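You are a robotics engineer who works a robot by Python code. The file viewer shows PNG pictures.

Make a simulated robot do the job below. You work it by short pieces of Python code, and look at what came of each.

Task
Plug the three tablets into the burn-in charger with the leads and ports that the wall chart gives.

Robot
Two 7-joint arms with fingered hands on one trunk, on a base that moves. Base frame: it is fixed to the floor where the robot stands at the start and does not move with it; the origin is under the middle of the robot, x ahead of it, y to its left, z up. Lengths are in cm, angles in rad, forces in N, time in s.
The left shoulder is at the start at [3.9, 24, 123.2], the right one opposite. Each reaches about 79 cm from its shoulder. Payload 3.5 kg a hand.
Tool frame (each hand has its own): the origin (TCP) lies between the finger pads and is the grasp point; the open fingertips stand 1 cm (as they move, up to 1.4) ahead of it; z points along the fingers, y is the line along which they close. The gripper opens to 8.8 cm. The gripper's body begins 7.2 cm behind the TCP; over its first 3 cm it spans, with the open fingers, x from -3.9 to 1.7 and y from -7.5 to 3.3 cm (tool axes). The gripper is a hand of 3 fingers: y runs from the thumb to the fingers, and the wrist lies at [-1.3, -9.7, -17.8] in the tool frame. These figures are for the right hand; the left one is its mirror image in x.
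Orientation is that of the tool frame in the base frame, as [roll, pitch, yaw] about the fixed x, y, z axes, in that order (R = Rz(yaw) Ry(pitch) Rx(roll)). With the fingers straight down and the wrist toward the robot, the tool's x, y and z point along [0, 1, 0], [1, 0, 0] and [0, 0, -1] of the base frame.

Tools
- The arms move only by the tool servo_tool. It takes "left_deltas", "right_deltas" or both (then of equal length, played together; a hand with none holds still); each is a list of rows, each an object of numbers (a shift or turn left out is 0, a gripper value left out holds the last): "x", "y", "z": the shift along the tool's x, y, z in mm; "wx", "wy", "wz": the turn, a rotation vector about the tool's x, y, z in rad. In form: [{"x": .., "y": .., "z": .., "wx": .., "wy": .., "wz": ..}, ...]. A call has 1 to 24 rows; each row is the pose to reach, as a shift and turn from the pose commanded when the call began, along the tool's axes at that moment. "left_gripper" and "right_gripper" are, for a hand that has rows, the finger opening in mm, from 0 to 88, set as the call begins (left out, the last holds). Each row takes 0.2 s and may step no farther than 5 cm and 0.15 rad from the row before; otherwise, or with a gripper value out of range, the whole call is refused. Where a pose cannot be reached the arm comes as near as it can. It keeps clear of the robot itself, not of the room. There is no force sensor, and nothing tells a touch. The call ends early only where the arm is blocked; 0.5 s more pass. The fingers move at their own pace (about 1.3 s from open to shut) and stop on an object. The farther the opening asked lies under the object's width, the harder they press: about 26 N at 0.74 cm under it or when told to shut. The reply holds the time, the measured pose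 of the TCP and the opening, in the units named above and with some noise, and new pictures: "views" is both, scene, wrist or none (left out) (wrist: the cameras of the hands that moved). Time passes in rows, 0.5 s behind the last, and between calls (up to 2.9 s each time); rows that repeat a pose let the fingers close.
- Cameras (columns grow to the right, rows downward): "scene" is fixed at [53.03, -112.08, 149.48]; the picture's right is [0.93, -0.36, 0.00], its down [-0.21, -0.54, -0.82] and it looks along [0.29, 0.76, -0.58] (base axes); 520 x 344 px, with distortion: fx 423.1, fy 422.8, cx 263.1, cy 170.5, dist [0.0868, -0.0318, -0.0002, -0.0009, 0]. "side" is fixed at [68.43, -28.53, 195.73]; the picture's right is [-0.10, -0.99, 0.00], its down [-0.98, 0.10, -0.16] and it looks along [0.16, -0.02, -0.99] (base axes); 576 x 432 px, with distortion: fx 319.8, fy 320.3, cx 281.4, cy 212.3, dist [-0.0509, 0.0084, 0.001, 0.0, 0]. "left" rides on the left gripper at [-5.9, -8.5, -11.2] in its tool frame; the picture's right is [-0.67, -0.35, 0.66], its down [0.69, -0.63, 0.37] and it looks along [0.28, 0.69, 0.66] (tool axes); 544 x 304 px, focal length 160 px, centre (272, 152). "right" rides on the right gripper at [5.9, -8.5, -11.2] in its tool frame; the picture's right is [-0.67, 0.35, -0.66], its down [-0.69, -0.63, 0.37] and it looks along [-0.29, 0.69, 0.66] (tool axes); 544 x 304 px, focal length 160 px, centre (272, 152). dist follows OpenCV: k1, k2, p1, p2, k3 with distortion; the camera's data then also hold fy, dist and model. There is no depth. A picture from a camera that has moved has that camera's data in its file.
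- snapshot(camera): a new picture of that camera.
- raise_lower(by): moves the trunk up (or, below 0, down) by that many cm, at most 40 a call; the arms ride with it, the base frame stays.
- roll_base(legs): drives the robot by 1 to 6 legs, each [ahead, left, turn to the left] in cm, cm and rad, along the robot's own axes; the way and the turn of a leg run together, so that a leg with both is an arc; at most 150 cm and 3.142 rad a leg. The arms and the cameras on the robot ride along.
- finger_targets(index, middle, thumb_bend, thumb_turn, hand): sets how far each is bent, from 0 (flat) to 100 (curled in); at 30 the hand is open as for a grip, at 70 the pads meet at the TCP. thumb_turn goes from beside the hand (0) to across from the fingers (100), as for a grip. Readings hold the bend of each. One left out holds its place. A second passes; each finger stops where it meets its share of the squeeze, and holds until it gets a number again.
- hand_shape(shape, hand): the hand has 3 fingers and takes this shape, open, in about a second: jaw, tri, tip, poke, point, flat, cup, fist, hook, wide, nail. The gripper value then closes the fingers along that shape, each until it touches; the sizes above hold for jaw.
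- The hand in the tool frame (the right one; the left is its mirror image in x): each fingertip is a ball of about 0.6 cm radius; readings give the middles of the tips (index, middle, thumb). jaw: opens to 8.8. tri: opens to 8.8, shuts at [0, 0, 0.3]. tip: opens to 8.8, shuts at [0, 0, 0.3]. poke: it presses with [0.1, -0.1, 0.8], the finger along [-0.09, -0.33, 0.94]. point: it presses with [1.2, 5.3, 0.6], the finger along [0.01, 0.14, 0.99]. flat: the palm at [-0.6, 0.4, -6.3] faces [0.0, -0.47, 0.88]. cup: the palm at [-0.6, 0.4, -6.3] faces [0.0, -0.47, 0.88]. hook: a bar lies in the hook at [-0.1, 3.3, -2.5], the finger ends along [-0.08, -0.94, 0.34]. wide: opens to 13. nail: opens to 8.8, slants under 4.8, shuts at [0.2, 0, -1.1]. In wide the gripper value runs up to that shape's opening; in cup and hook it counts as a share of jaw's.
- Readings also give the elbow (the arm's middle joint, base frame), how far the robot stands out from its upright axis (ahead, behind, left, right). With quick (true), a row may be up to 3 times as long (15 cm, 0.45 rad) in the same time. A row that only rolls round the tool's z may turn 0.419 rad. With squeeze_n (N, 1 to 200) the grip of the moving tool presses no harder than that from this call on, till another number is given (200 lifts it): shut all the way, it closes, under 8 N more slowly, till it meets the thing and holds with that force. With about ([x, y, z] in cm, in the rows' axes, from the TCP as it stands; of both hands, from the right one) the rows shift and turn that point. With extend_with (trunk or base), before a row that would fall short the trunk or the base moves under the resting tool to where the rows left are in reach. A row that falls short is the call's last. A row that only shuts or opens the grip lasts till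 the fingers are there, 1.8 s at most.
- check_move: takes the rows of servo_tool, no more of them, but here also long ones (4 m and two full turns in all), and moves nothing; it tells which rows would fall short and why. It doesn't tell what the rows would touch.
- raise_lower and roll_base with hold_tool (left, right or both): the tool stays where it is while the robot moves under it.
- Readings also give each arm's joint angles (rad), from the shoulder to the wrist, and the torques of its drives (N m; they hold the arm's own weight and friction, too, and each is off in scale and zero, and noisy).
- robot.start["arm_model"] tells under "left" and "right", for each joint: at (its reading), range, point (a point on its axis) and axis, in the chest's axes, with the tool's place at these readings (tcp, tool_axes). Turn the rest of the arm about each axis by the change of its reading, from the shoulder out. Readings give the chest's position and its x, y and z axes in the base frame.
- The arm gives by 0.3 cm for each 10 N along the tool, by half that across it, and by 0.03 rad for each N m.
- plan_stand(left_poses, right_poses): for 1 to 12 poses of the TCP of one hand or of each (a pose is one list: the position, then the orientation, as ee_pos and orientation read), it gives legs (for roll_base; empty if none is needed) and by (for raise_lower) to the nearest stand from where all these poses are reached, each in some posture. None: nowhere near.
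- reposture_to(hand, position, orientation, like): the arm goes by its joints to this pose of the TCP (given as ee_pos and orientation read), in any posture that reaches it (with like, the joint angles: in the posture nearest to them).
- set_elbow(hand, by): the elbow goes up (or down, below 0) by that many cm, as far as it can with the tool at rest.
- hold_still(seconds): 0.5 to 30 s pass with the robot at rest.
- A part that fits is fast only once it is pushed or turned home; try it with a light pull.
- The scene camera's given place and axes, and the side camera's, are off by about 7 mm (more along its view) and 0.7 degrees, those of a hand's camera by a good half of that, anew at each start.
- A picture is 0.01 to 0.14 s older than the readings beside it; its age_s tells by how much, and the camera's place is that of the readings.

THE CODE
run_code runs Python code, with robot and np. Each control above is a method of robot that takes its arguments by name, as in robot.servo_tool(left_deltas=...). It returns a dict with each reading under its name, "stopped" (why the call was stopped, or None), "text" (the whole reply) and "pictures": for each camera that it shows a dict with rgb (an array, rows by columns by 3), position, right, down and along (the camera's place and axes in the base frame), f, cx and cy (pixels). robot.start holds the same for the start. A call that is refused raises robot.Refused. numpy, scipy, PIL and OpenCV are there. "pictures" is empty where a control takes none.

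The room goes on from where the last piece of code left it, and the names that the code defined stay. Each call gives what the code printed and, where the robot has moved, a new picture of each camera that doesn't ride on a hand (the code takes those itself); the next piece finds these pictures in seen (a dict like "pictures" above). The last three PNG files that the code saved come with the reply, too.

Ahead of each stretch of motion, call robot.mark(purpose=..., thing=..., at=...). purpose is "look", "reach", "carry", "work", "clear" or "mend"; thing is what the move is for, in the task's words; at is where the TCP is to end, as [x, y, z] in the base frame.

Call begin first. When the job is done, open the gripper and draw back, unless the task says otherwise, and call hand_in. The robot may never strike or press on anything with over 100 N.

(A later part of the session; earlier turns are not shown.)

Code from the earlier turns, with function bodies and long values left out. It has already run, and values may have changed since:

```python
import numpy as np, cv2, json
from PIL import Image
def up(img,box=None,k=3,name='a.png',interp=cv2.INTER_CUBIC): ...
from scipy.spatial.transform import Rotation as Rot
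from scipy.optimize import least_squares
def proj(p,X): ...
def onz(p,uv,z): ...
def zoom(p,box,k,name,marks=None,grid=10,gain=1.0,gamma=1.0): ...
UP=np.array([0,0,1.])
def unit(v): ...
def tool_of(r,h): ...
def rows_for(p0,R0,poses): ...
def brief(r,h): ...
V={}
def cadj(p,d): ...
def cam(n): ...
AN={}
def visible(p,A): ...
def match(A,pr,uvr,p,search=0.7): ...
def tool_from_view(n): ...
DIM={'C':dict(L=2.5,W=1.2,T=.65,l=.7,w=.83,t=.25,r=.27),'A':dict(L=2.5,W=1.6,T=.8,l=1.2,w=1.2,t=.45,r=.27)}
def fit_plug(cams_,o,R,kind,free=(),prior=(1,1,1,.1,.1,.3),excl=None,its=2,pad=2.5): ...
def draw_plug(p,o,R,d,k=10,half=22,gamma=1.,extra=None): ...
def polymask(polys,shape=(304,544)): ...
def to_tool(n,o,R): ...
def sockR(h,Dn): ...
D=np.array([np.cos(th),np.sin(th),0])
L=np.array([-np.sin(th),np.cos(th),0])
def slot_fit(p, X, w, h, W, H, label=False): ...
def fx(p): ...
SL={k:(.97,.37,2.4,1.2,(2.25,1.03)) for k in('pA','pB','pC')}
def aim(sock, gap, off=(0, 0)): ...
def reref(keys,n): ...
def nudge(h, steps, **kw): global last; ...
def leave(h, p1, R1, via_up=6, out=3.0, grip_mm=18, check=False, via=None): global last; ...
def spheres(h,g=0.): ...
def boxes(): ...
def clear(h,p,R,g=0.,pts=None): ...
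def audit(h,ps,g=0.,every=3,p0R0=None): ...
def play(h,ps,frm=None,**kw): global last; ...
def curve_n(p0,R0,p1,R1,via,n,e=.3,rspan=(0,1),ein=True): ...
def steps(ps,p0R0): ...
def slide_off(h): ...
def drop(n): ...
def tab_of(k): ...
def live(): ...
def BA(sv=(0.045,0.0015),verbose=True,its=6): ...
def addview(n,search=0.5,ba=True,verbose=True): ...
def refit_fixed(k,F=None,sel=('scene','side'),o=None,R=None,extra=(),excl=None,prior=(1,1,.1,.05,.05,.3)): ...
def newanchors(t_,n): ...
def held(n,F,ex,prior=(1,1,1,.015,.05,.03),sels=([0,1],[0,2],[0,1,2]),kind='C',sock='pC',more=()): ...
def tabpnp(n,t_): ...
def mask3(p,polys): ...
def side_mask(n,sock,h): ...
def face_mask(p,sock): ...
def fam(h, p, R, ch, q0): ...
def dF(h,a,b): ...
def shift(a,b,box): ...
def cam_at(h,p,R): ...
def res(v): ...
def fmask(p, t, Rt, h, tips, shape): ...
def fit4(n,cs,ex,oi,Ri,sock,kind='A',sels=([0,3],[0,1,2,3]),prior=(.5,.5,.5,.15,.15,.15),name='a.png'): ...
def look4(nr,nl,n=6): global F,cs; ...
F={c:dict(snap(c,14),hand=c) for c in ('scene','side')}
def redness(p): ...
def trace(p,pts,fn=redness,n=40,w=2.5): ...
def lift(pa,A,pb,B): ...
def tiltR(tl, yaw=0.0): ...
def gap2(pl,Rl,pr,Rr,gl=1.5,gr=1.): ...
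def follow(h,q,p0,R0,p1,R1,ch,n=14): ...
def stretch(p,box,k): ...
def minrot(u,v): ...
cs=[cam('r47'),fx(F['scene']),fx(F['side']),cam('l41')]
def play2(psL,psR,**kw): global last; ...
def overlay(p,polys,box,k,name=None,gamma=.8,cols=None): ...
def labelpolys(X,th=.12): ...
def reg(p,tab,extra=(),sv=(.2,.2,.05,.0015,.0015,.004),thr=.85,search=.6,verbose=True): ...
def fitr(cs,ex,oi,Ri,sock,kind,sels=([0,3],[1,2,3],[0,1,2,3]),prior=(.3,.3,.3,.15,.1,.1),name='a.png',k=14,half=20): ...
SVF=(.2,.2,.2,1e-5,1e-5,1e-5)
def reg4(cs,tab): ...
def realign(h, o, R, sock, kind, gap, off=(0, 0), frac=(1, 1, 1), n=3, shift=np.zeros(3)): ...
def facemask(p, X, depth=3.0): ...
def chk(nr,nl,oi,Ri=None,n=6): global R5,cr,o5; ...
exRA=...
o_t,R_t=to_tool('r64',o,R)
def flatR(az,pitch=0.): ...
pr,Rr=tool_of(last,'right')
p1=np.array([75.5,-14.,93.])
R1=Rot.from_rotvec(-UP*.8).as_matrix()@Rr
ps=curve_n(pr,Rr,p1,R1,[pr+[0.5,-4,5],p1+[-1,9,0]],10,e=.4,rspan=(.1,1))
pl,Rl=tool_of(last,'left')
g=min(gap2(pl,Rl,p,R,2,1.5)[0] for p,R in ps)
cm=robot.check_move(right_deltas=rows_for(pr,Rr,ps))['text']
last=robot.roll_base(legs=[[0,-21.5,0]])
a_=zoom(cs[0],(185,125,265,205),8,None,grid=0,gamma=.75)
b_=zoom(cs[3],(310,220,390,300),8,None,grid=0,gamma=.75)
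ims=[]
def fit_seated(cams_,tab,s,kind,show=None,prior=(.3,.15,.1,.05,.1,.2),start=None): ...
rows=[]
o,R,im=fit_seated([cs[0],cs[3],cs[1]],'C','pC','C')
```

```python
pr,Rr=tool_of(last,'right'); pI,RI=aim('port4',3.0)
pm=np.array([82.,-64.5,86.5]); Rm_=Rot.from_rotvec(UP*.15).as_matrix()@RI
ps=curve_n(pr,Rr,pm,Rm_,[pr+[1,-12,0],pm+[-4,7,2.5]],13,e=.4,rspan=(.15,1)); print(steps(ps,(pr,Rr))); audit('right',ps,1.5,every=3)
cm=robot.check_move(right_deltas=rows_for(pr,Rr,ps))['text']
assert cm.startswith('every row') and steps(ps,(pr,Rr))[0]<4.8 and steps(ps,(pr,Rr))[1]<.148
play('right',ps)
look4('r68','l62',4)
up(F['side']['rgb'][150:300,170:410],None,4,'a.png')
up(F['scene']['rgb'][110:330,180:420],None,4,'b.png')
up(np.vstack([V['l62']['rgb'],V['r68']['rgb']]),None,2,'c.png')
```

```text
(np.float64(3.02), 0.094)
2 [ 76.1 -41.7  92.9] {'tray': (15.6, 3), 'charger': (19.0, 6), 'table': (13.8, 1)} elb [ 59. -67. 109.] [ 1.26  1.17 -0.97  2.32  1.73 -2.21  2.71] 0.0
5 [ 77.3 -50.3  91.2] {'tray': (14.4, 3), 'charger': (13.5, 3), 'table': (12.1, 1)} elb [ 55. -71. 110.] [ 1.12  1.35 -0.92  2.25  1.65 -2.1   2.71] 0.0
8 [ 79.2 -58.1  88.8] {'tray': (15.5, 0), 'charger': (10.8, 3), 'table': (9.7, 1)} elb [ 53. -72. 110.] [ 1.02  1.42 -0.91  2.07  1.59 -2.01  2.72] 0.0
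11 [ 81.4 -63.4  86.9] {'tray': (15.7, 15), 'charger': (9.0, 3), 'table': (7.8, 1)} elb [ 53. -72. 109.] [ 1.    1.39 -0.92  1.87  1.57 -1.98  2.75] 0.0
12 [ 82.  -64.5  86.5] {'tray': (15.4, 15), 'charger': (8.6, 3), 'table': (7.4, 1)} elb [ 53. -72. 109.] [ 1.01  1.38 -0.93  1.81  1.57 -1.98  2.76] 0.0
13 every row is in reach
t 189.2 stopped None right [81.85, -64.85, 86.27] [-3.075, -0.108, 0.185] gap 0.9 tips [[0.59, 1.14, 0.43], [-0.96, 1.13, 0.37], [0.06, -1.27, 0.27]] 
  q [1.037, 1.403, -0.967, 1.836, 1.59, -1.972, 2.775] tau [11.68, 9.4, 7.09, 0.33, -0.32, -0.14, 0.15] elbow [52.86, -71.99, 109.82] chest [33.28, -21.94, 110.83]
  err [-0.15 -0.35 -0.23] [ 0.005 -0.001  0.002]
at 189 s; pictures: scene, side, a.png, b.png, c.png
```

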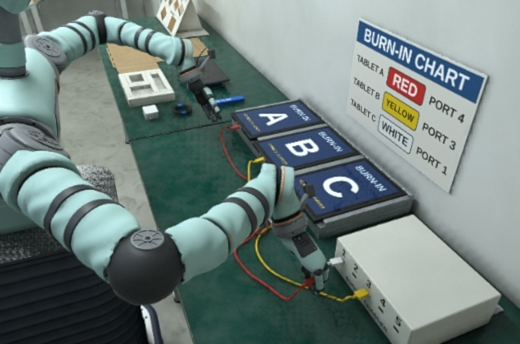

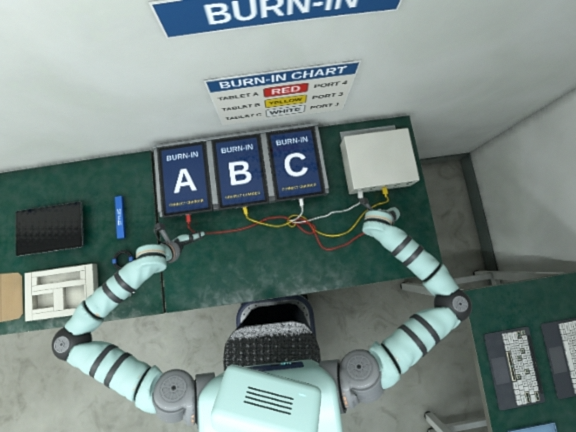

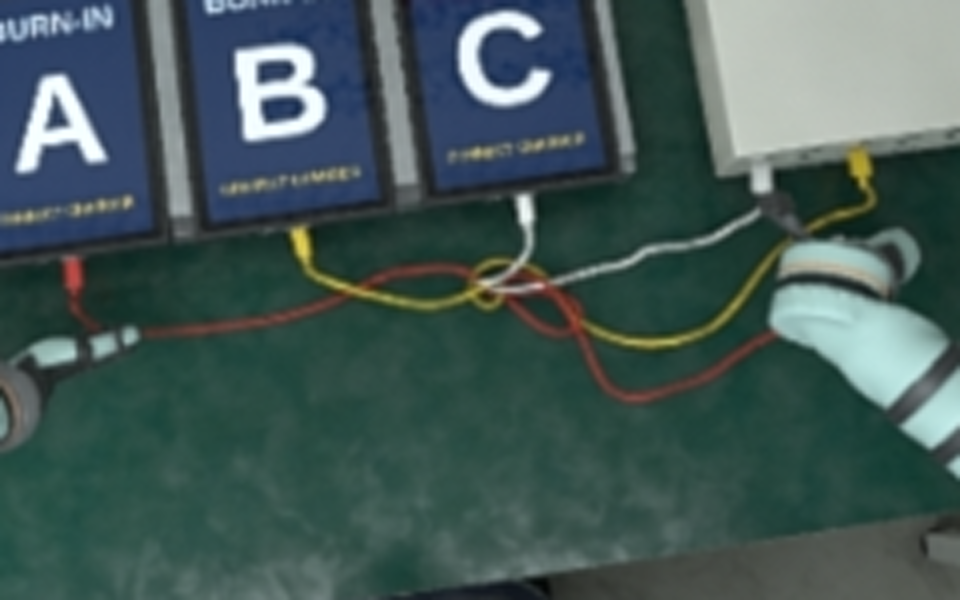

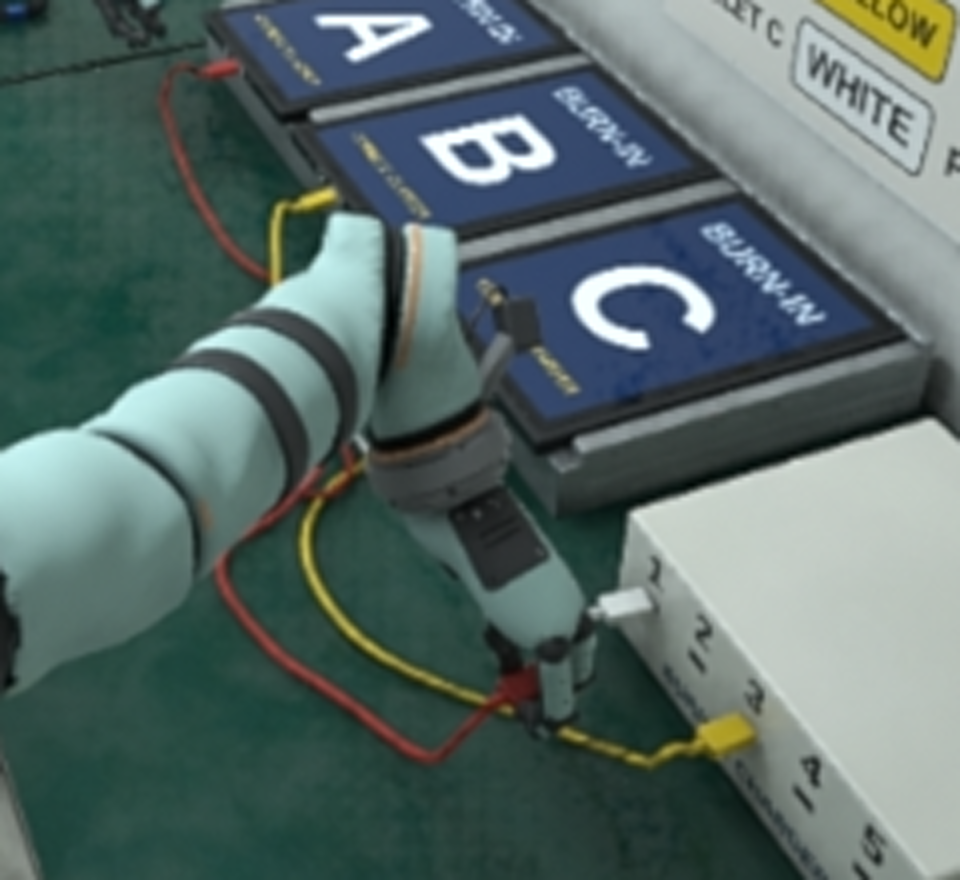

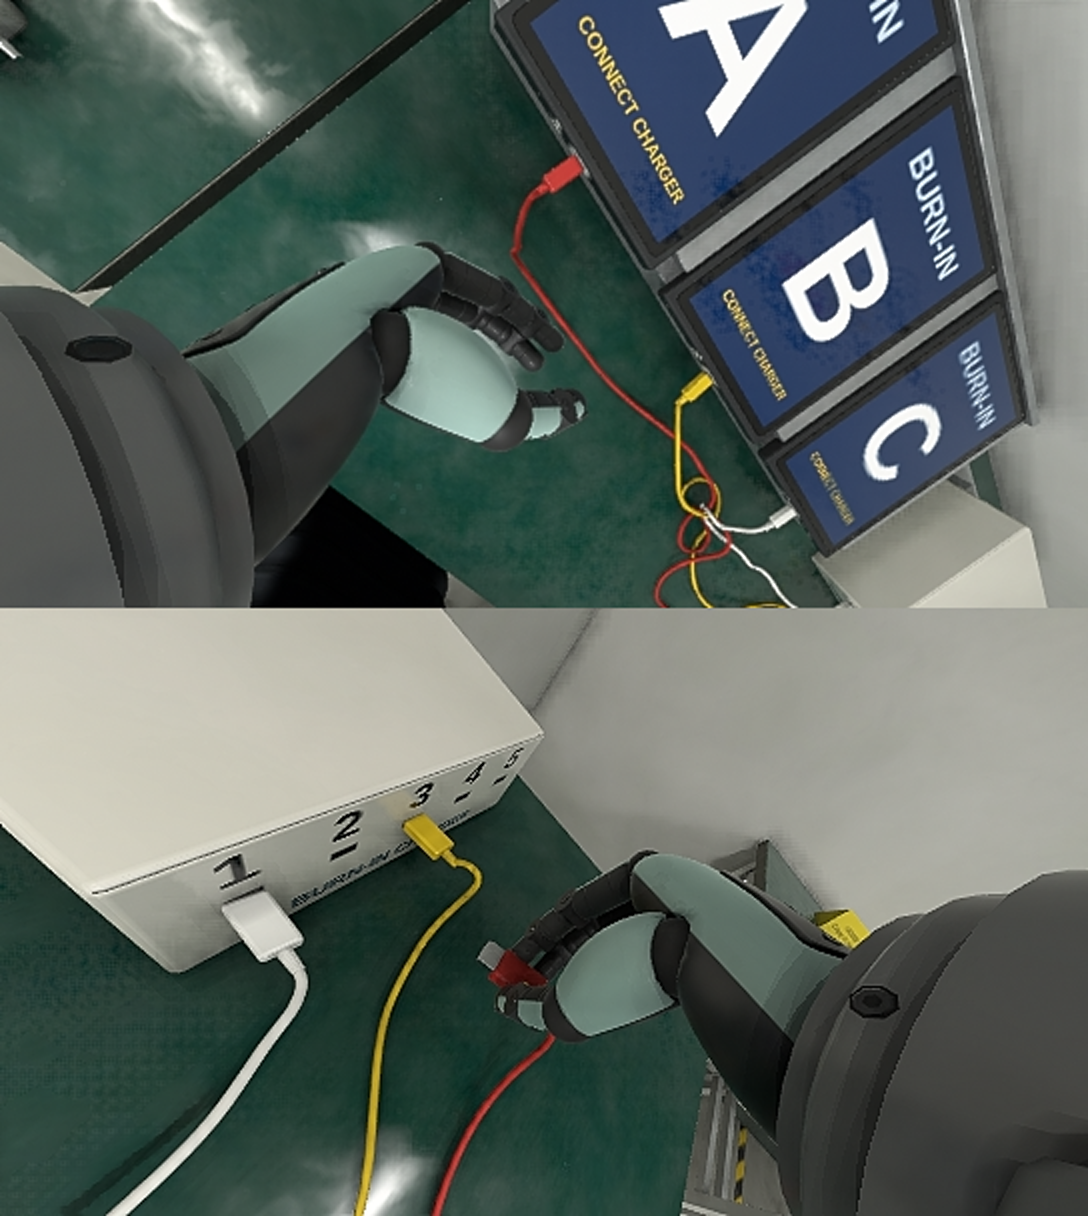

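```python
print({k:(A['ref'][0] if A['ref'] else None) for k,A in AN.items() if k.startswith(('dig','txt','port'))})
def regC(p,slots=('port2','port4','port5'),sv=(.25,.25,.15,.002,.002,.002),verbose=True,skip=()):
    Xs=[];uvs=[];ks=[]
    for k in [k for k in AN if k.startswith(('dig','txt')) and k not in skip]:
        A=AN[k]
        if A['ref'] is None or not visible(p,A): continue
        rn,uvr=A['ref']
        try: uv,sc=match(A,cam(rn),uvr,p,.6)
        except Exception as e: continue
        if sc>.85: ks.append(k); Xs.append(A['X']); uvs.append(uv)
    for k in slots:
        try:
            uv,Xc,wh=slot_fit(p,AN[k]['X'],*SL[k]); d=Xc-AN[k]['X']
        except Exception as e: continue
        if verbose: print('  ',k,'L %.2f up %.2f'%(d@L,d[2]),wh)
        if abs(wh[0]-1.36)<.2 and abs(wh[1]-.56)<.12 and np.linalg.norm(d)<.7: ks.append(k); Xs.append(AN[k]['X']); uvs.append(uv)
    if not ks: return p
    Xs=np.array(Xs); uvs=np.array(uvs); sv=np.array(sv); w=np.array([.12 if k.startswith('port') else .3 for k in ks])[:,None]
    f=lambda v:np.r_[((proj(cadj(p,v),Xs)-uvs)/w).ravel(),v/sv]
    r=least_squares(f,np.zeros(6),loss='cauchy',x_scale=[.05]*3+[.002]*3); q=cadj(p,r.x)
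    if verbose: print(p['hand'],ks,(q['position']-p['position']).round(2),r.x[3:].round(4),np.linalg.norm(proj(q,Xs)-uvs,axis=1).round(2))
    return q
q0_=regC(cs[0]); q1_=regC(cs[1],sv=SVF)
t,Rt=tool_from_view('r68')
o,R,d,sd,c=fit_plug([cs[0]],t+Rt@o_t,Rt@R_t,'A',prior=(.1,.1,.1,.05,.03,.03),excl=[exRA],its=3,pad=2.2)
a_,b_=to_tool('r68',o,R); print(a_.round(2),o_t.round(2),np.degrees(Rot.from_matrix(R_t.T@b_).as_rotvec()).round(1))
rows=[draw_plug(cs[0],o,R,d,10,27,gamma=.7)]
for s in ('port1','port3'):
    o,R,d,sd,c=fit_plug([q0_,q1_],AN[s]['X']-D*.1,sockR(None,D),'A',prior=(.3,.15,.1,.05,.1,.2),its=4,pad=2.2)
    rear=o-R[:,0]*d['L']-AN[s]['X']; f=o-AN[s]['X']
    print(s,'front',np.array([f@D,f@L,f[2]]).round(2),'rear',np.array([rear@D,rear@L,rear[2]]).round(2),'rpy',np.degrees(Rot.from_matrix(R@sockR(None,D).T).as_rotvec()).round(1),sd[0].round(3),round(c))
    rows.append(draw_plug(q0_,o,R,d,10,27,gamma=1.3))
Image.fromarray(np.hstack(rows)).save('a.png')
```

```text
{'port1': 'r1', 'dig1': 'r1', 'port2': 'r1', 'dig2': 'r1', 'port3': 'r1', 'dig3': 'r1', 'port4': 'r1', 'dig4': 'r1', 'port5': 'r1', 'dig5': 'r1', 'txt0': 'l1', 'txt1': 'r1', 'txt2': 'r1', 'txt3': 'r1'}
   port2 L -0.09 up -0.10 (np.float64(1.39), np.float64(0.55))
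   port4 L -0.14 up -0.09 (np.float64(1.38), np.float64(0.52))
   port5 L -0.13 up -0.07 (np.float64(1.4), np.float64(0.5))
right ['dig1', 'dig2', 'dig3', 'dig4', 'dig5', 'txt1', 'port2', 'port4', 'port5'] [0.02 0.06 0.02] [ 0.0002  0.0003 -0.0003] [0.19 0.18 0.09 0.23 0.19 0.21 0.09 0.08 0.01]
   port2 L 0.06 up -0.05 (np.float64(1.39), np.float64(0.54))
   port4 L 0.03 up -0.04 (np.float64(1.4), np.float64(0.51))
   port5 L 0.02 up -0.03 (np.float64(1.38), np.float64(0.51))
scene ['dig1', 'dig2', 'dig3', 'dig4', 'dig5', 'txt0', 'txt3', 'port2', 'port4', 'port5'] [ 0.03  0.01 -0.02] [-0. -0.  0.] [0.01 0.17 0.03 0.14 0.12 0.24 0.29 0.11 0.04 0.02]
[ 1.41 -0.16  0.48] [ 1.35 -0.12  0.46] [ 0.5 -1.1  0.4]
port1 front [-0.16  0.1  -0.08] rear [-2.67  0.43 -0.05] rpy [10.3  0.3 -7.7] 0.008 2397
port3 front [-0.08  0.03  0.08] rear [-2.6  -0.06  0.09] rpy [-0.7  0.1  2.1] 0.014 801
at 189 s; pictures: a.png
```

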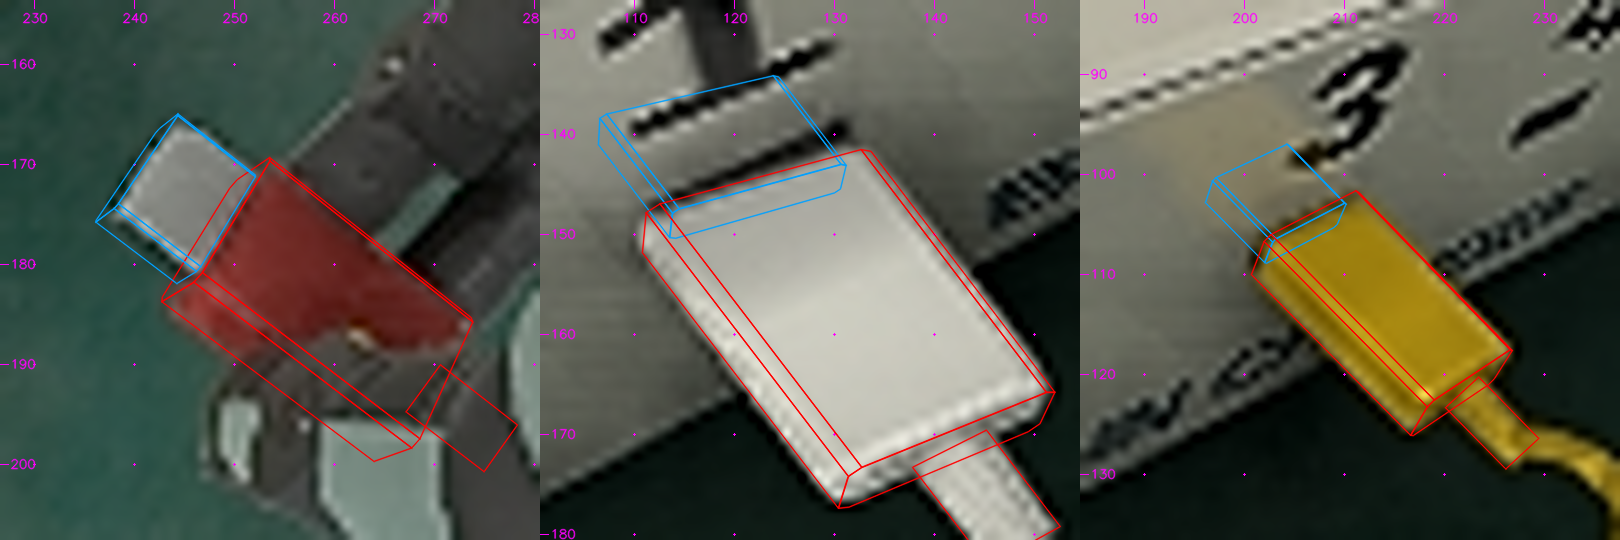

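```python
o_t,R_t=a_,b_
pr,Rr=tool_of(last,'right'); pI,RI=aim('port4',2.2,(0,0.0)); f1=last
ps=curve_n(pr,Rr,pI,RI,[pr+[1.5,-5,0],pI+[-3,0,1.2]],9,e=.6,rspan=(0,.8),ein=True); print(steps(ps,(pr,Rr))); audit('right',ps,1.5,every=2)
cm=robot.check_move(right_deltas=rows_for(pr,Rr,ps))['text']
assert cm.startswith('every row')
play('right',ps)
print(dF('right',f1,last))
look4('r69','l63',6)
up(F['side']['rgb'][150:300,170:410],None,4,'b.png')
t,Rt=tool_from_view('r69'); X=AN['port4']['X']
ims=[draw_plug(p,t+Rt@o_t,Rt@R_t,DIM['A'],9,32,gamma=.8,extra=[tuple(proj(p,X)[0])]) for p in cs[:3]]
Image.fromarray(np.hstack(ims)).save('a.png')
up(V['r69']['rgb'],None,2,'c.png')
```

```text
(np.float64(1.82), 0.032)
1 [ 82.6 -67.1  86.1] {'tray': (16.2, 15), 'charger': (8.1, 5), 'table': (7.0, 1)} elb [ 53. -72. 109.] [ 1.02  1.4  -0.96  1.75  1.56 -1.92  2.7 ] 0.0
3 [ 84.3 -70.1  85.4] {'tray': (17.0, 15), 'charger': (6.6, 5), 'table': (6.3, 1)} elb [ 54. -72. 108.] [ 1.02  1.36 -0.95  1.6   1.52 -1.87  2.63] 0.0
5 [ 86.5 -72.2  84.2] {'tray': (17.6, 15), 'charger': (4.6, 5), 'table': (5.1, 1)} elb [ 55. -71. 107.] [ 1.05  1.28 -0.95  1.42  1.47 -1.84  2.57] 0.0
7 [ 88.3 -72.9  83.3] {'tray': (17.6, 15), 'charger': (2.9, 5), 'table': (4.2, 1)} elb [ 57. -69. 106.] [ 1.07  1.21 -0.96  1.28  1.43 -1.81  2.51] 0.0
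8 [ 88.9 -73.   83.1] {'tray': (17.5, 15), 'charger': (2.3, 5), 'table': (4.0, 1)} elb [ 57. -69. 106.] [ 1.08  1.19 -0.96  1.24  1.41 -1.8   2.49] 0.02
9 every row is in reach
t 191.4 stopped None right [88.8, -72.82, 83.28] [-3.088, -0.114, 0.017] gap 0.85 tips [[0.48, 1.06, 0.36], [-1.07, 1.06, 0.28], [0.14, -1.29, 0.27]] 
  q [1.084, 1.196, -0.955, 1.262, 1.422, -1.812, 2.501] tau [14.35, 9.29, 6.82, 0.5, -0.28, 0.05, 0.06] elbow [57.26, -69.17, 105.85] chest [33.31, -21.95, 110.83]
  err [-0.08  0.14  0.23] [ 0.001 -0.     0.001]
[0.6 1.6 2.8]
at 191 s; pictures: scene, side, b.png, a.png, c.png
```

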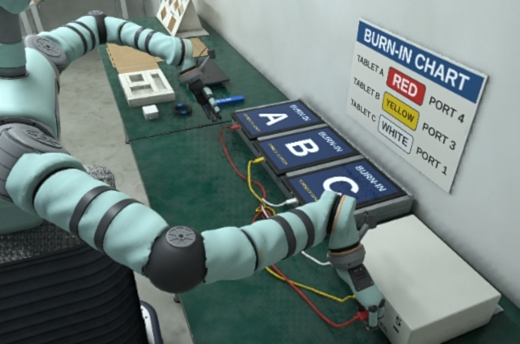

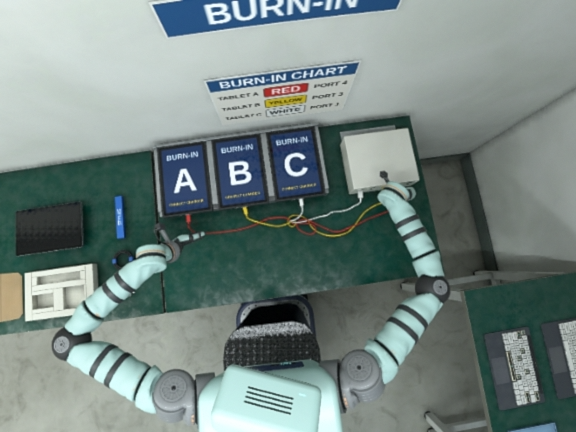

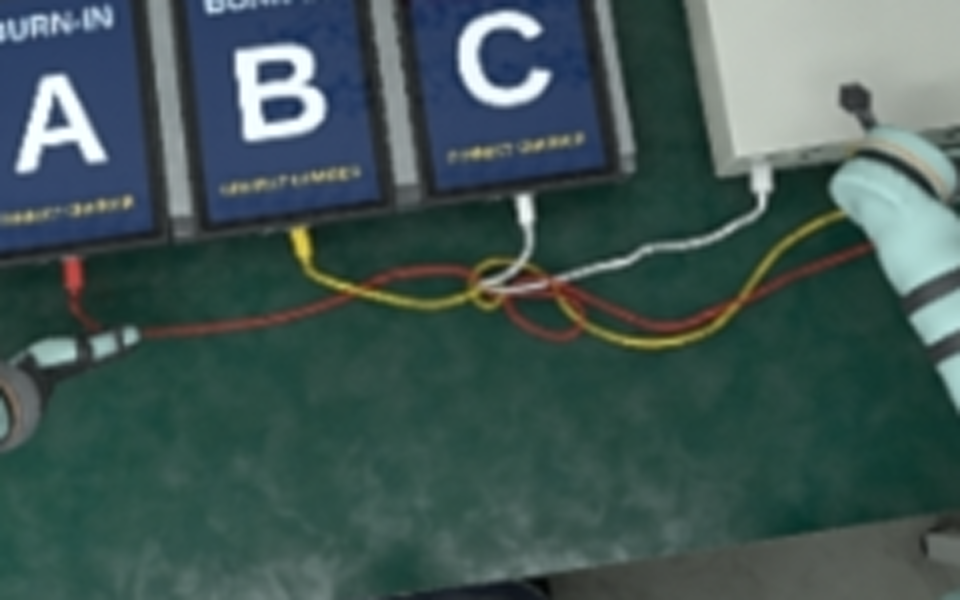

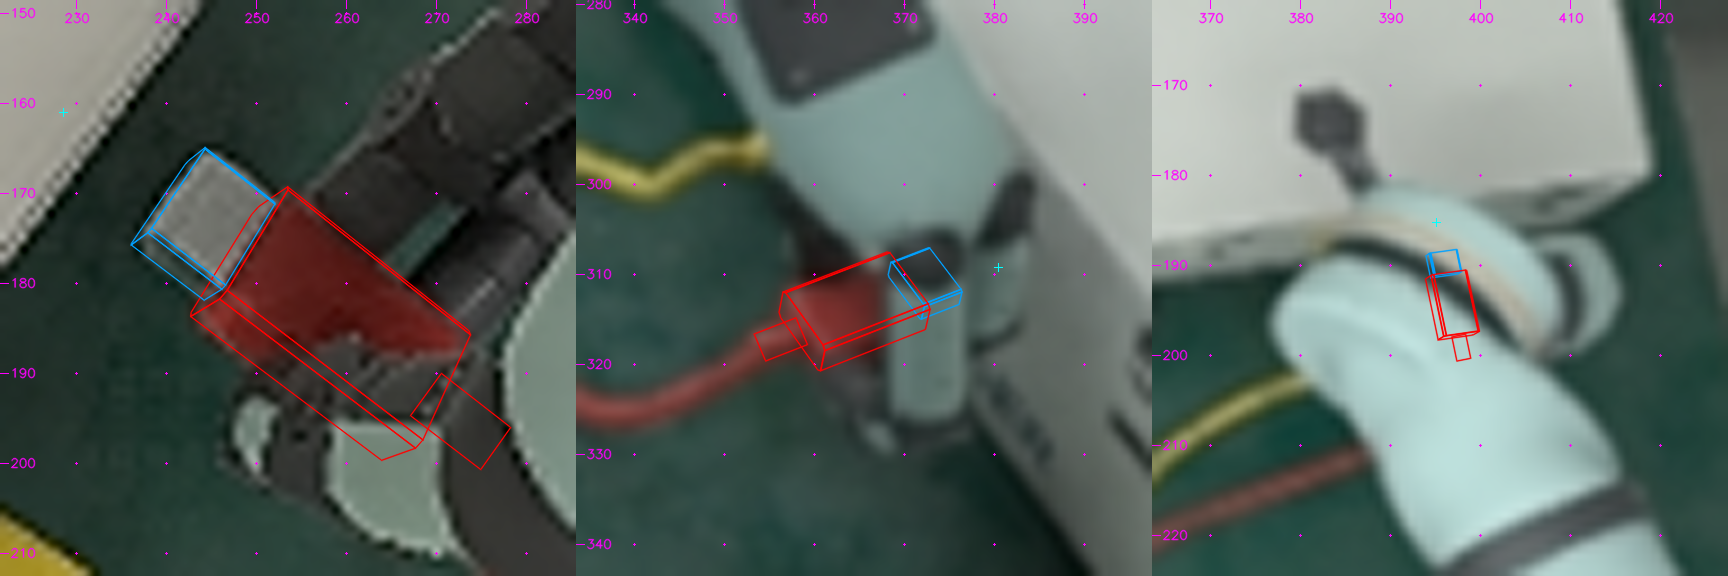

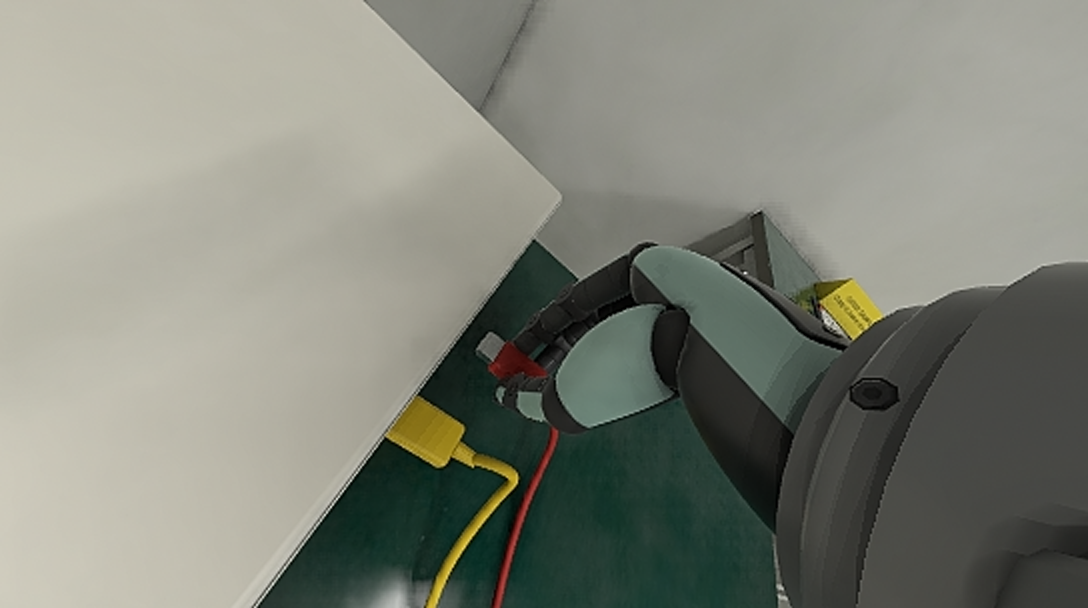

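```python
from scipy.ndimage import map_coordinates,gaussian_filter
def edge_pts(p,a,b,n=25,w=3.,sign=0):
    I=gaussian_filter(p['rgb'].astype(float).mean(2),.5); a=np.array(a,float); b=np.array(b,float); T=unit(b-a); N=np.array([T[1],-T[0]]); k=np.linspace(-w,w,61); out=[]
    for s_ in np.linspace(0,1,n):
        q=a+(b-a)*s_; v=np.mean([map_coordinates(I,(q[1]+k*N[1]+j*T[1],q[0]+k*N[0]+j*T[0]),order=1) for j in (-1,0,1)],0); g=np.gradient(v); g=np.abs(g) if sign==0 else g*sign
        g=np.clip(g-g.max()*.5,0,None); out.append(q+N*(g@k)/g.sum())
    return np.array(out)
p68=q0_; p69=cs[0]
a_=zoom(p68,(200,0,290,90),6,None,gamma=1.); b_=zoom(p69,(215,40,305,130),6,None,gamma=1.); c_=zoom(p69,(175,180,265,270),6,None,gamma=.8)
Image.fromarray(np.hstack([a_,b_,c_])).save('a.png')
yA=fit_plug([q0_,q1_],AN['port3']['X']-D*.1,sockR(None,D),'A',prior=(.3,.15,.1,.05,.1,.2),its=4,pad=2.2)
Image.fromarray(np.hstack([draw_plug(p69,yA[0],yA[1],DIM['A'],10,32,gamma=.8),draw_plug(p69,yA[0]-[0,.03,.08],yA[1],DIM['A'],10,32,gamma=.8)])).save('b.png')
```

```text
at 191 s; pictures: a.png, b.png
```

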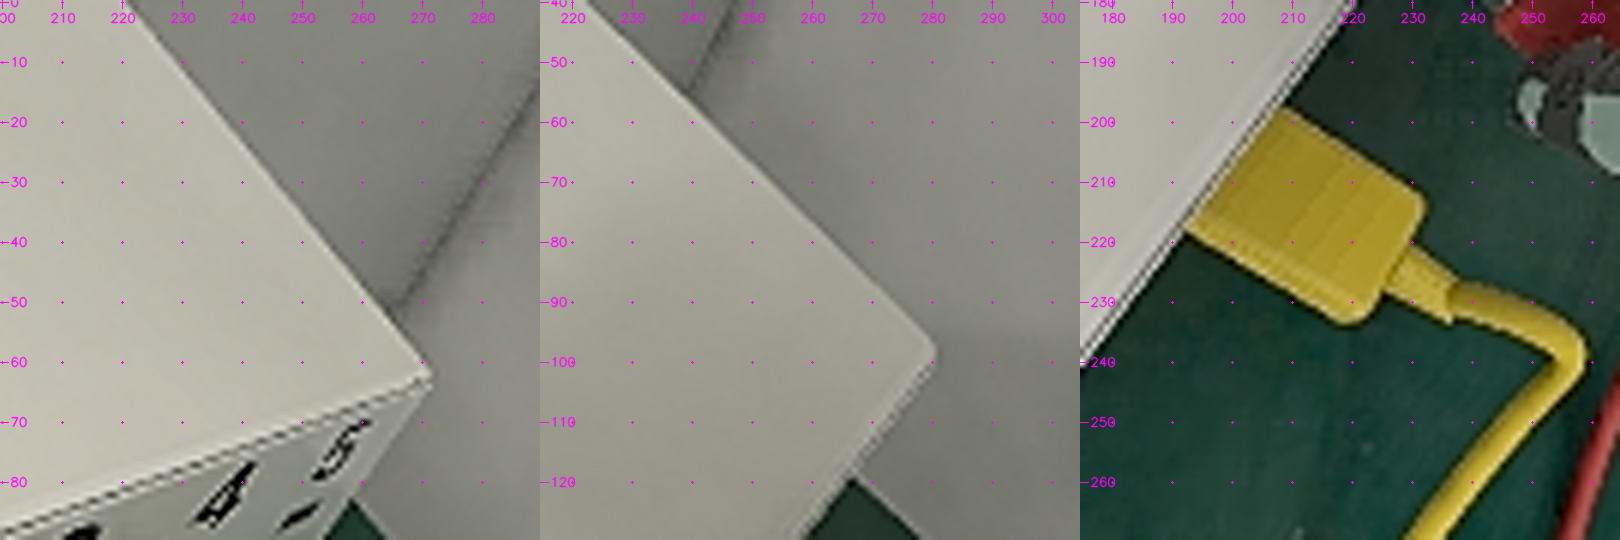

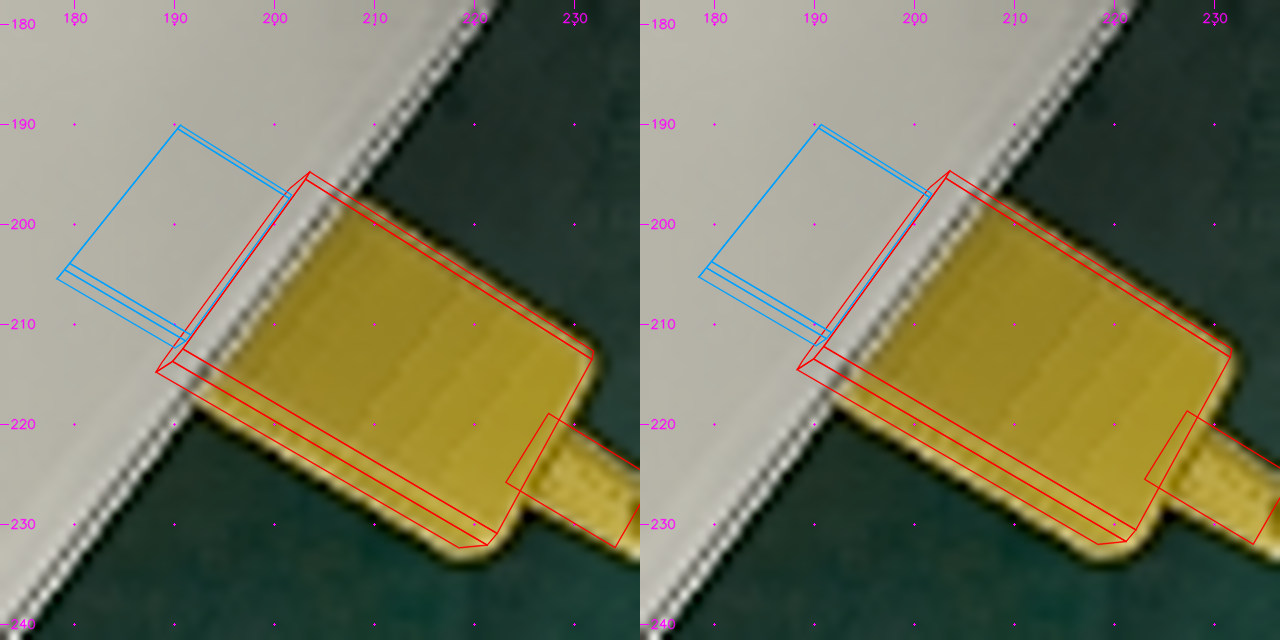

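```python
def ray_plane(p,uv,n,c):
    X1=onz(p,uv,80.); d=X1-p['position']; s_=(c-n@p['position'])/(n@d); return p['position']+d*s_
l0=AN['port3']['X']@L-12.0
E68=np.array([ray_plane(p68,uv,L,l0) for uv in edge_pts(p68,(226,6),(266,54))])
print('68: D range',(E68@D)[[0,-1]].round(1),'z',np.polyfit(E68@D-(AN['port4']['X']@D+4),E68[:,2],1).round(4))
def edge69(p,a,b):
    E=np.array([ray_plane(p,uv,L,l0) for uv in edge_pts(p,a,b)]); return (E@D)[[0,-1]].round(1),np.polyfit(E@D-(AN['port4']['X']@D+4),E[:,2],1).round(4)
print('69',edge69(p69,(226,43),(274,90)))
Ymask=polymask([[(150,150),(240,150),(209,197.5),(192,219),(170,245),(150,245)]])
X3=AN['port3']['X']
for free in ((),('W',)):
    o,R,d,sd,c=fit_plug([p69],X3-D*.1,Rot.from_rotvec(UP*.03).as_matrix()@sockR(None,D),'A',free=free,prior=(.3,.0005,.3,.0005,.1,.0005),excl=[Ymask],its=4,pad=2.5)
    rear=o-R[:,0]*d['L']-X3; f=o-X3
    print('front',np.array([f@D,f@L,f[2]]).round(2),'rear',np.array([rear@D,rear@L,rear[2]]).round(2),'rpy',np.degrees(Rot.from_matrix(R@sockR(None,D).T).as_rotvec()).round(1),d['W'],round(c))
# same constrained fit in the registered earlier view
for free in ((),('W',)):
    o_,R_,d_,sd,c=fit_plug([q0_],X3-D*.1,Rot.from_rotvec(UP*.03).as_matrix()@sockR(None,D),'A',free=free,prior=(.3,.0005,.3,.0005,.1,.0005),its=4,pad=2.5)
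    rear=o_-R_[:,0]*d_['L']-X3; f=o_-X3
    print('r68 front',np.array([f@D,f@L,f[2]]).round(2),'rear',np.array([rear@D,rear@L,rear[2]]).round(2),'rpy',np.degrees(Rot.from_matrix(R_@sockR(None,D).T).as_rotvec()).round(1),d_['W'],round(c))
Image.fromarray(draw_plug(p69,o,R,d,10,32,gamma=.8)).save('b.png')
print(p69['position'].round(2),p68['position'].round(2))
```

```text
68: D range [100.1  91.4] z [-0.0007 86.3921]
69 (array([97. , 90.8]), array([ 0.002 , 86.4069]))
front [-0.17  0.06  0.  ] rear [-2.7  -0.03  0.  ] rpy [0.  0.  2.2] 1.48 669
front [-0.17  0.01  0.  ] rear [-2.7  -0.06 -0.  ] rpy [ 0.  -0.   1.6] 1.569122857871771 497
r68 front [-0.04 -0.02 -0.  ] rear [-2.57 -0.13 -0.  ] rpy [-0.  -0.   2.5] 1.48 586
r68 front [-0.04 -0.02 -0.  ] rear [-2.57 -0.13 -0.  ] rpy [-0.  -0.   2.5] 1.4787695186155447 586
[ 93.06 -65.23  95.66] [ 84.84 -56.68  98.86]
at 191 s; pictures: b.png
```

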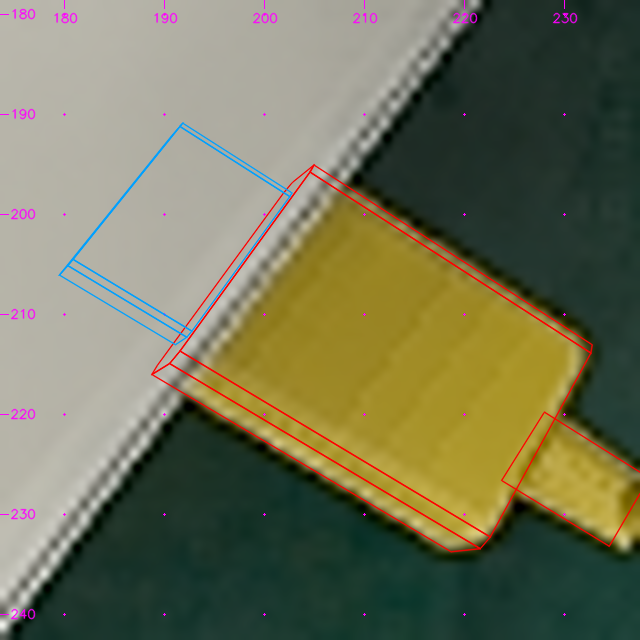

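```python
def shiftcam(p,s): q=dict(p); q['position']=p['position']+s; return q
corr=D*.08-L*.04-UP*.04
p69c=shiftcam(p69,corr); sc=shiftcam(cs[1],q1_['position']-fx(F['scene'])['position'] if False else np.array([.03,.01,-.02]))
t,Rt=tool_from_view('r69'); t=t+corr
exS=polymask([[(350,280),(400,280),(400,340),(350,340),(358,323),(362,321),(366.5,318.5),(366.5,307),(355,309),(350,300)]],cs[1]['rgb'].shape[:2])
exRA2=polymask([[(244,190),(250,188),(256,187.5),(259,185),(266,187.5),(274,187),(279,180),(300,170),(300,215),(243,222)]])
for yc in (None,-.11):
  for cams_,ee in (([p69c],[exRA2]),([p69c,sc],[exRA2,exS])):
    oi=o_t.copy(); 
    if yc is not None: oi[1]+=yc-(oi-R_t[:,0]*oi[0]/R_t[0,0])[1]
    o,R,d,sd,c=fit_plug(cams_,t+Rt@oi,Rt@R_t,'A',prior=(.2,.2,.2 if yc is None else .002,.1,.06,.06),excl=ee,its=3,pad=2.2)
    tip=o+R[:,0]*.92-X; print(yc,len(cams_),'nose',np.array([tip@D,tip@L,tip[2]]).round(2),'rpy',np.degrees(Rot.from_matrix(R@sockR(None,D).T).as_rotvec()).round(1),'tool',(Rt.T@(o-t)).round(2),sd.round(3),round(c))
Image.fromarray(np.hstack([draw_plug(p,o,R,d,12,26,gamma=.7) for p in (p69c,sc)])).save('a.png')
```

```text
None 1 nose [-1.17  0.12  0.3 ] rpy [ 3.2  1.7 -3. ] tool [ 1.48 -0.24  0.34] [0.03  0.158 0.093 0.036 0.017 0.03 ] 212
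None 2 nose [-1.2   0.01  0.11] rpy [ 1.9  2.  -2.5] tool [ 1.43 -0.12  0.5 ] [0.016 0.057 0.034 0.035 0.013 0.026] 247
-0.11 1 nose [-1.2   0.01  0.13] rpy [ 2.2  1.8 -2.9] tool [ 1.43 -0.13  0.5 ] [0.011 0.028 0.002 0.034 0.017 0.031] 208
-0.11 2 nose [-1.2   0.02  0.13] rpy [ 2.   1.7 -2.4] tool [ 1.44 -0.13  0.49] [0.01  0.027 0.002 0.034 0.011 0.019] 247
at 191 s; pictures: a.png
```

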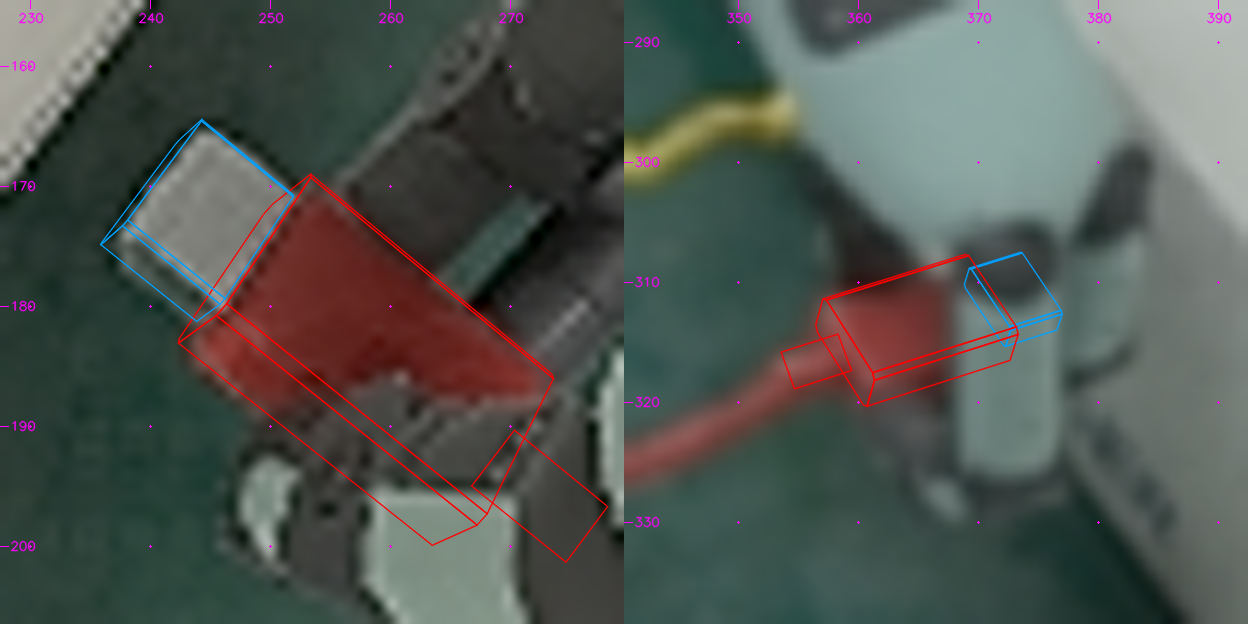

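```python
o_t,R_t=Rt.T@(o-t),Rt.T@R
ps=realign('right',o,R,'port4','A',.42,(0,0),frac=(.8,.9,.9),n=3,shift=-corr)
audit('right',ps,1.5,every=3)
robot.mark(purpose='work',thing='red lead large plug into port 4',at=[float(x) for x in aim('port4',0.)[0]])
play('right',ps)
def locate(nr,nl,init=None,show=True,n=6):
    global o6,R6,corr,pc
    look4(nr,nl,n); p=cs[0]
    # top edge
    Pa=AN['port3']['X']-L*12.0; Pa=np.array([Pa[0],Pa[1],86.392])
    e0=proj(p,np.array([Pa+D*6.,Pa+D*1.])); Eu=edge_pts(p,e0[0],e0[1])
    # everything above the charger's front top edge is masked
    Pf=np.array([X3[0],X3[1],86.2])-D*.1; top=polymask([proj(p,np.array([Pf+L*6,Pf-L*11,Pf-L*11+D*8,Pf+L*6+D*8]))])
    oy,Ry,d,sd,c=fit_plug([p],X3-D*.1,Rot.from_rotvec(UP*.03).as_matrix()@sockR(None,D),'A',free=('W',),prior=(.3,.0005,.3,.0005,.02,.0005),excl=[top],its=3,pad=2.5)
    rear=oy-Ry[:,0]*2.53-X3; dD=-2.62-rear@D; dL=-.10-rear@L
    q=shiftcam(p,D*dD+L*dL); E=np.array([ray_plane(q,uv,L,l0) for uv in Eu]); dz=86.392-E[:,2].mean()
    corr=D*dD+L*(dL+dz*.3)+UP*dz; pc=shiftcam(p,corr); print('corr',np.array([corr@D,corr@L,corr[2]]).round(2))
    t,Rt=tool_from_view(nr); t=t+corr; sc=shiftcam(cs[1],np.array([.03,.01,-.02]))
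    uv=proj(sc,t)[0]-proj(sc,T69)[0]
    exS2=polymask([np.array([(350,280),(400,280),(400,340),(350,340),(358,323),(362,321),(366.5,318.5),(366.5,307),(355,309),(350,300)])+uv],sc['rgb'].shape[:2])
    oi,Ri=init or (t+Rt@o_t,Rt@R_t)
    tip=oi+Ri[:,0]*.92-X; print('rigid nose',np.array([tip@D,tip@L,tip[2]]).round(2))
    for cams_,ee,pw in (([pc],[exRA2|top],.002),([pc,sc],[exRA2|top,exS2],.1)):
        o6,R6,d,sd,c=fit_plug(cams_,oi,Ri,'A',prior=(.3,.2,pw,.06,.06,.06),excl=ee,its=3,pad=2.2)
        tip=o6+R6[:,0]*.92-X; print(len(cams_),'nose',np.array([tip@D,tip@L,tip[2]]).round(2),'rpy',np.degrees(Rot.from_matrix(R6@sockR(None,D).T).as_rotvec()).round(1),'tool',(Rt.T@(o6-t)).round(2),round(c))
    Image.fromarray(np.hstack([draw_plug(p_,o6,R6,d,11,28,gamma=.7,extra=[tuple(proj(p_,X)[0])]) for p_ in (pc,sc)])).save('a.png')
T69=t.copy()
locate('r70','l64')
```

```text
2 [ 89.6 -72.9  83.1] {'tray': (17.0, 15), 'charger': (1.5, 5), 'table': (4.0, 1)} elb [ 57. -69. 106.] [ 1.08  1.18 -0.96  1.26  1.35 -1.75  2.47] 0.01
3 every row is in reach
t 193.0 stopped None right [89.69, -72.85, 82.92] [-3.122, -0.142, 0.058] gap 0.86 tips [[0.48, 1.06, 0.36], [-1.07, 1.06, 0.28], [-0.06, -1.34, 0.34]] 
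  q [1.079, 1.187, -0.962, 1.267, 1.353, -1.766, 2.484] tau [13.65, 10.25, 6.61, 0.64, -0.27, 0.0, 0.11] elbow [56.93, -69.03, 105.63] chest [33.31, -21.95, 110.83]
  err [ 0.11  0.05 -0.17] [-0.005 -0.002 -0.002]
corr [-0.02 -0.04  0.09]
rigid nose [-0.46  0.1  -0.04]
1 nose [-0.51  0.11 -0.09] rpy [ 0.2 -0.3  0.7] tool [ 1.37 -0.13  0.54] 163
2 nose [-0.5   0.13 -0.06] rpy [0.2 0.  0.7] tool [ 1.39 -0.15  0.51] 195
at 193 s; pictures: scene, side, a.png
```

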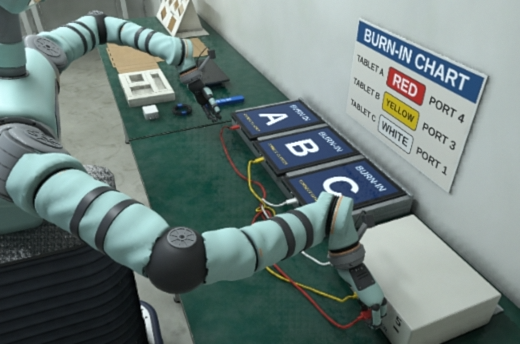

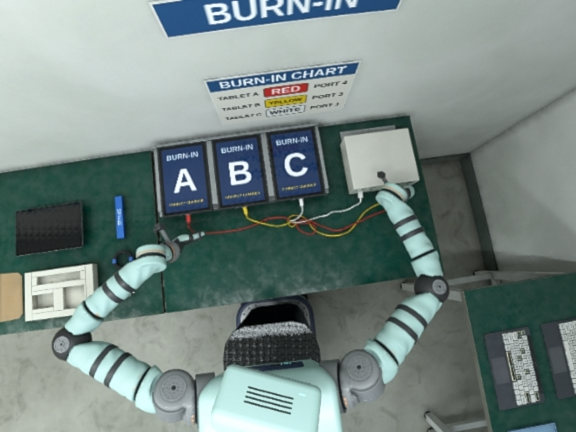

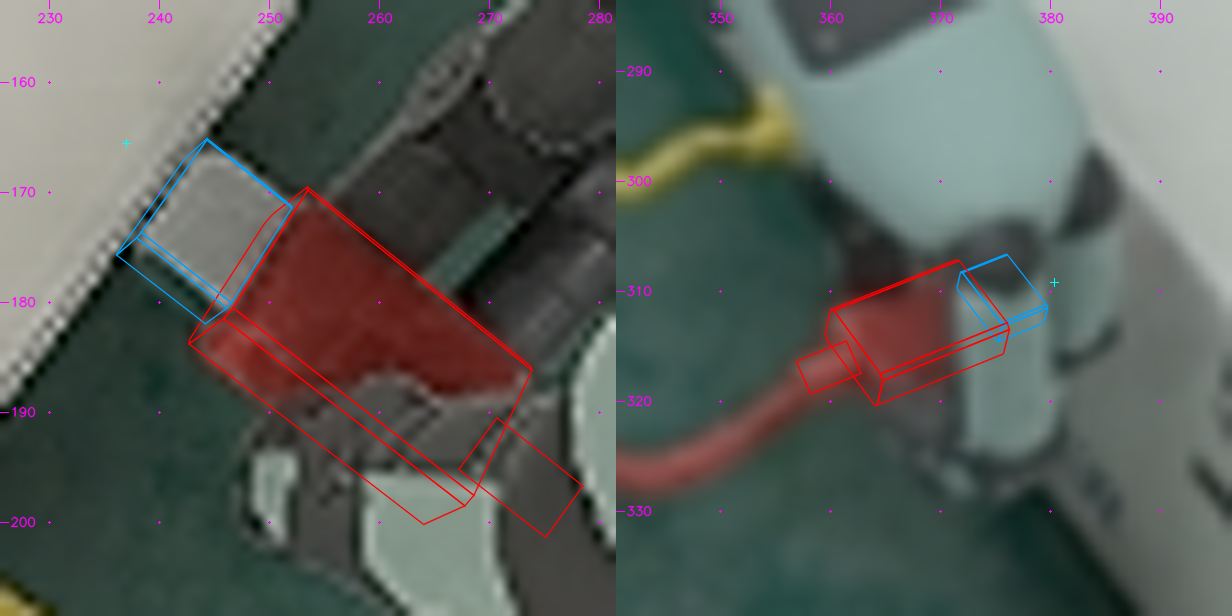

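```python
t,Rt=tool_from_view('r70'); o_t,R_t=Rt.T@(o6-t-corr),Rt.T@R6
f0=last; off=-L*.115+UP*.07
nudge('right',[off+D*.1,off+D*.3,off+D*.5,off+D*.7,off+D*.9])
locate('r71','l65')
```

```text
t 194.5 stopped None right [90.61, -73.06, 82.93] [-3.12, -0.142, 0.058] gap 0.87 tips [[0.49, 0.96, 0.42], [-0.93, 1.12, 0.4], [-0.09, -1.3, 0.36]] 
  q [1.098, 1.155, -0.962, 1.21, 1.34, -1.754, 2.45] tau [15.22, 8.24, 7.19, 1.16, -0.34, 0.57, 0.24] elbow [57.94, -68.38, 105.47] chest [33.24, -21.96, 110.83]
  moved ahead 0.91 left -0.24 up 0.01
  dF ahead 4.3 left 1.1 up -0.7 [ 1.57 -2.01  0.58  0.52 -0.07  0.57  0.13]
  fk moved ahead 0.82 left -0.03 up -0.06
corr [-0.11  0.06  0.05]
rigid nose [ 0.31 -0.03 -0.04]
1 nose [ 0.28 -0.05 -0.03] rpy [ 1.6 -0.3 -0.2] tool [ 1.35 -0.15  0.5 ] 72
2 nose [ 0.37 -0.05 -0.08] rpy [ 1.5 -0.8  1.3] tool [ 1.44 -0.12  0.58] 99
at 194 s; pictures: scene, side, a.png
```

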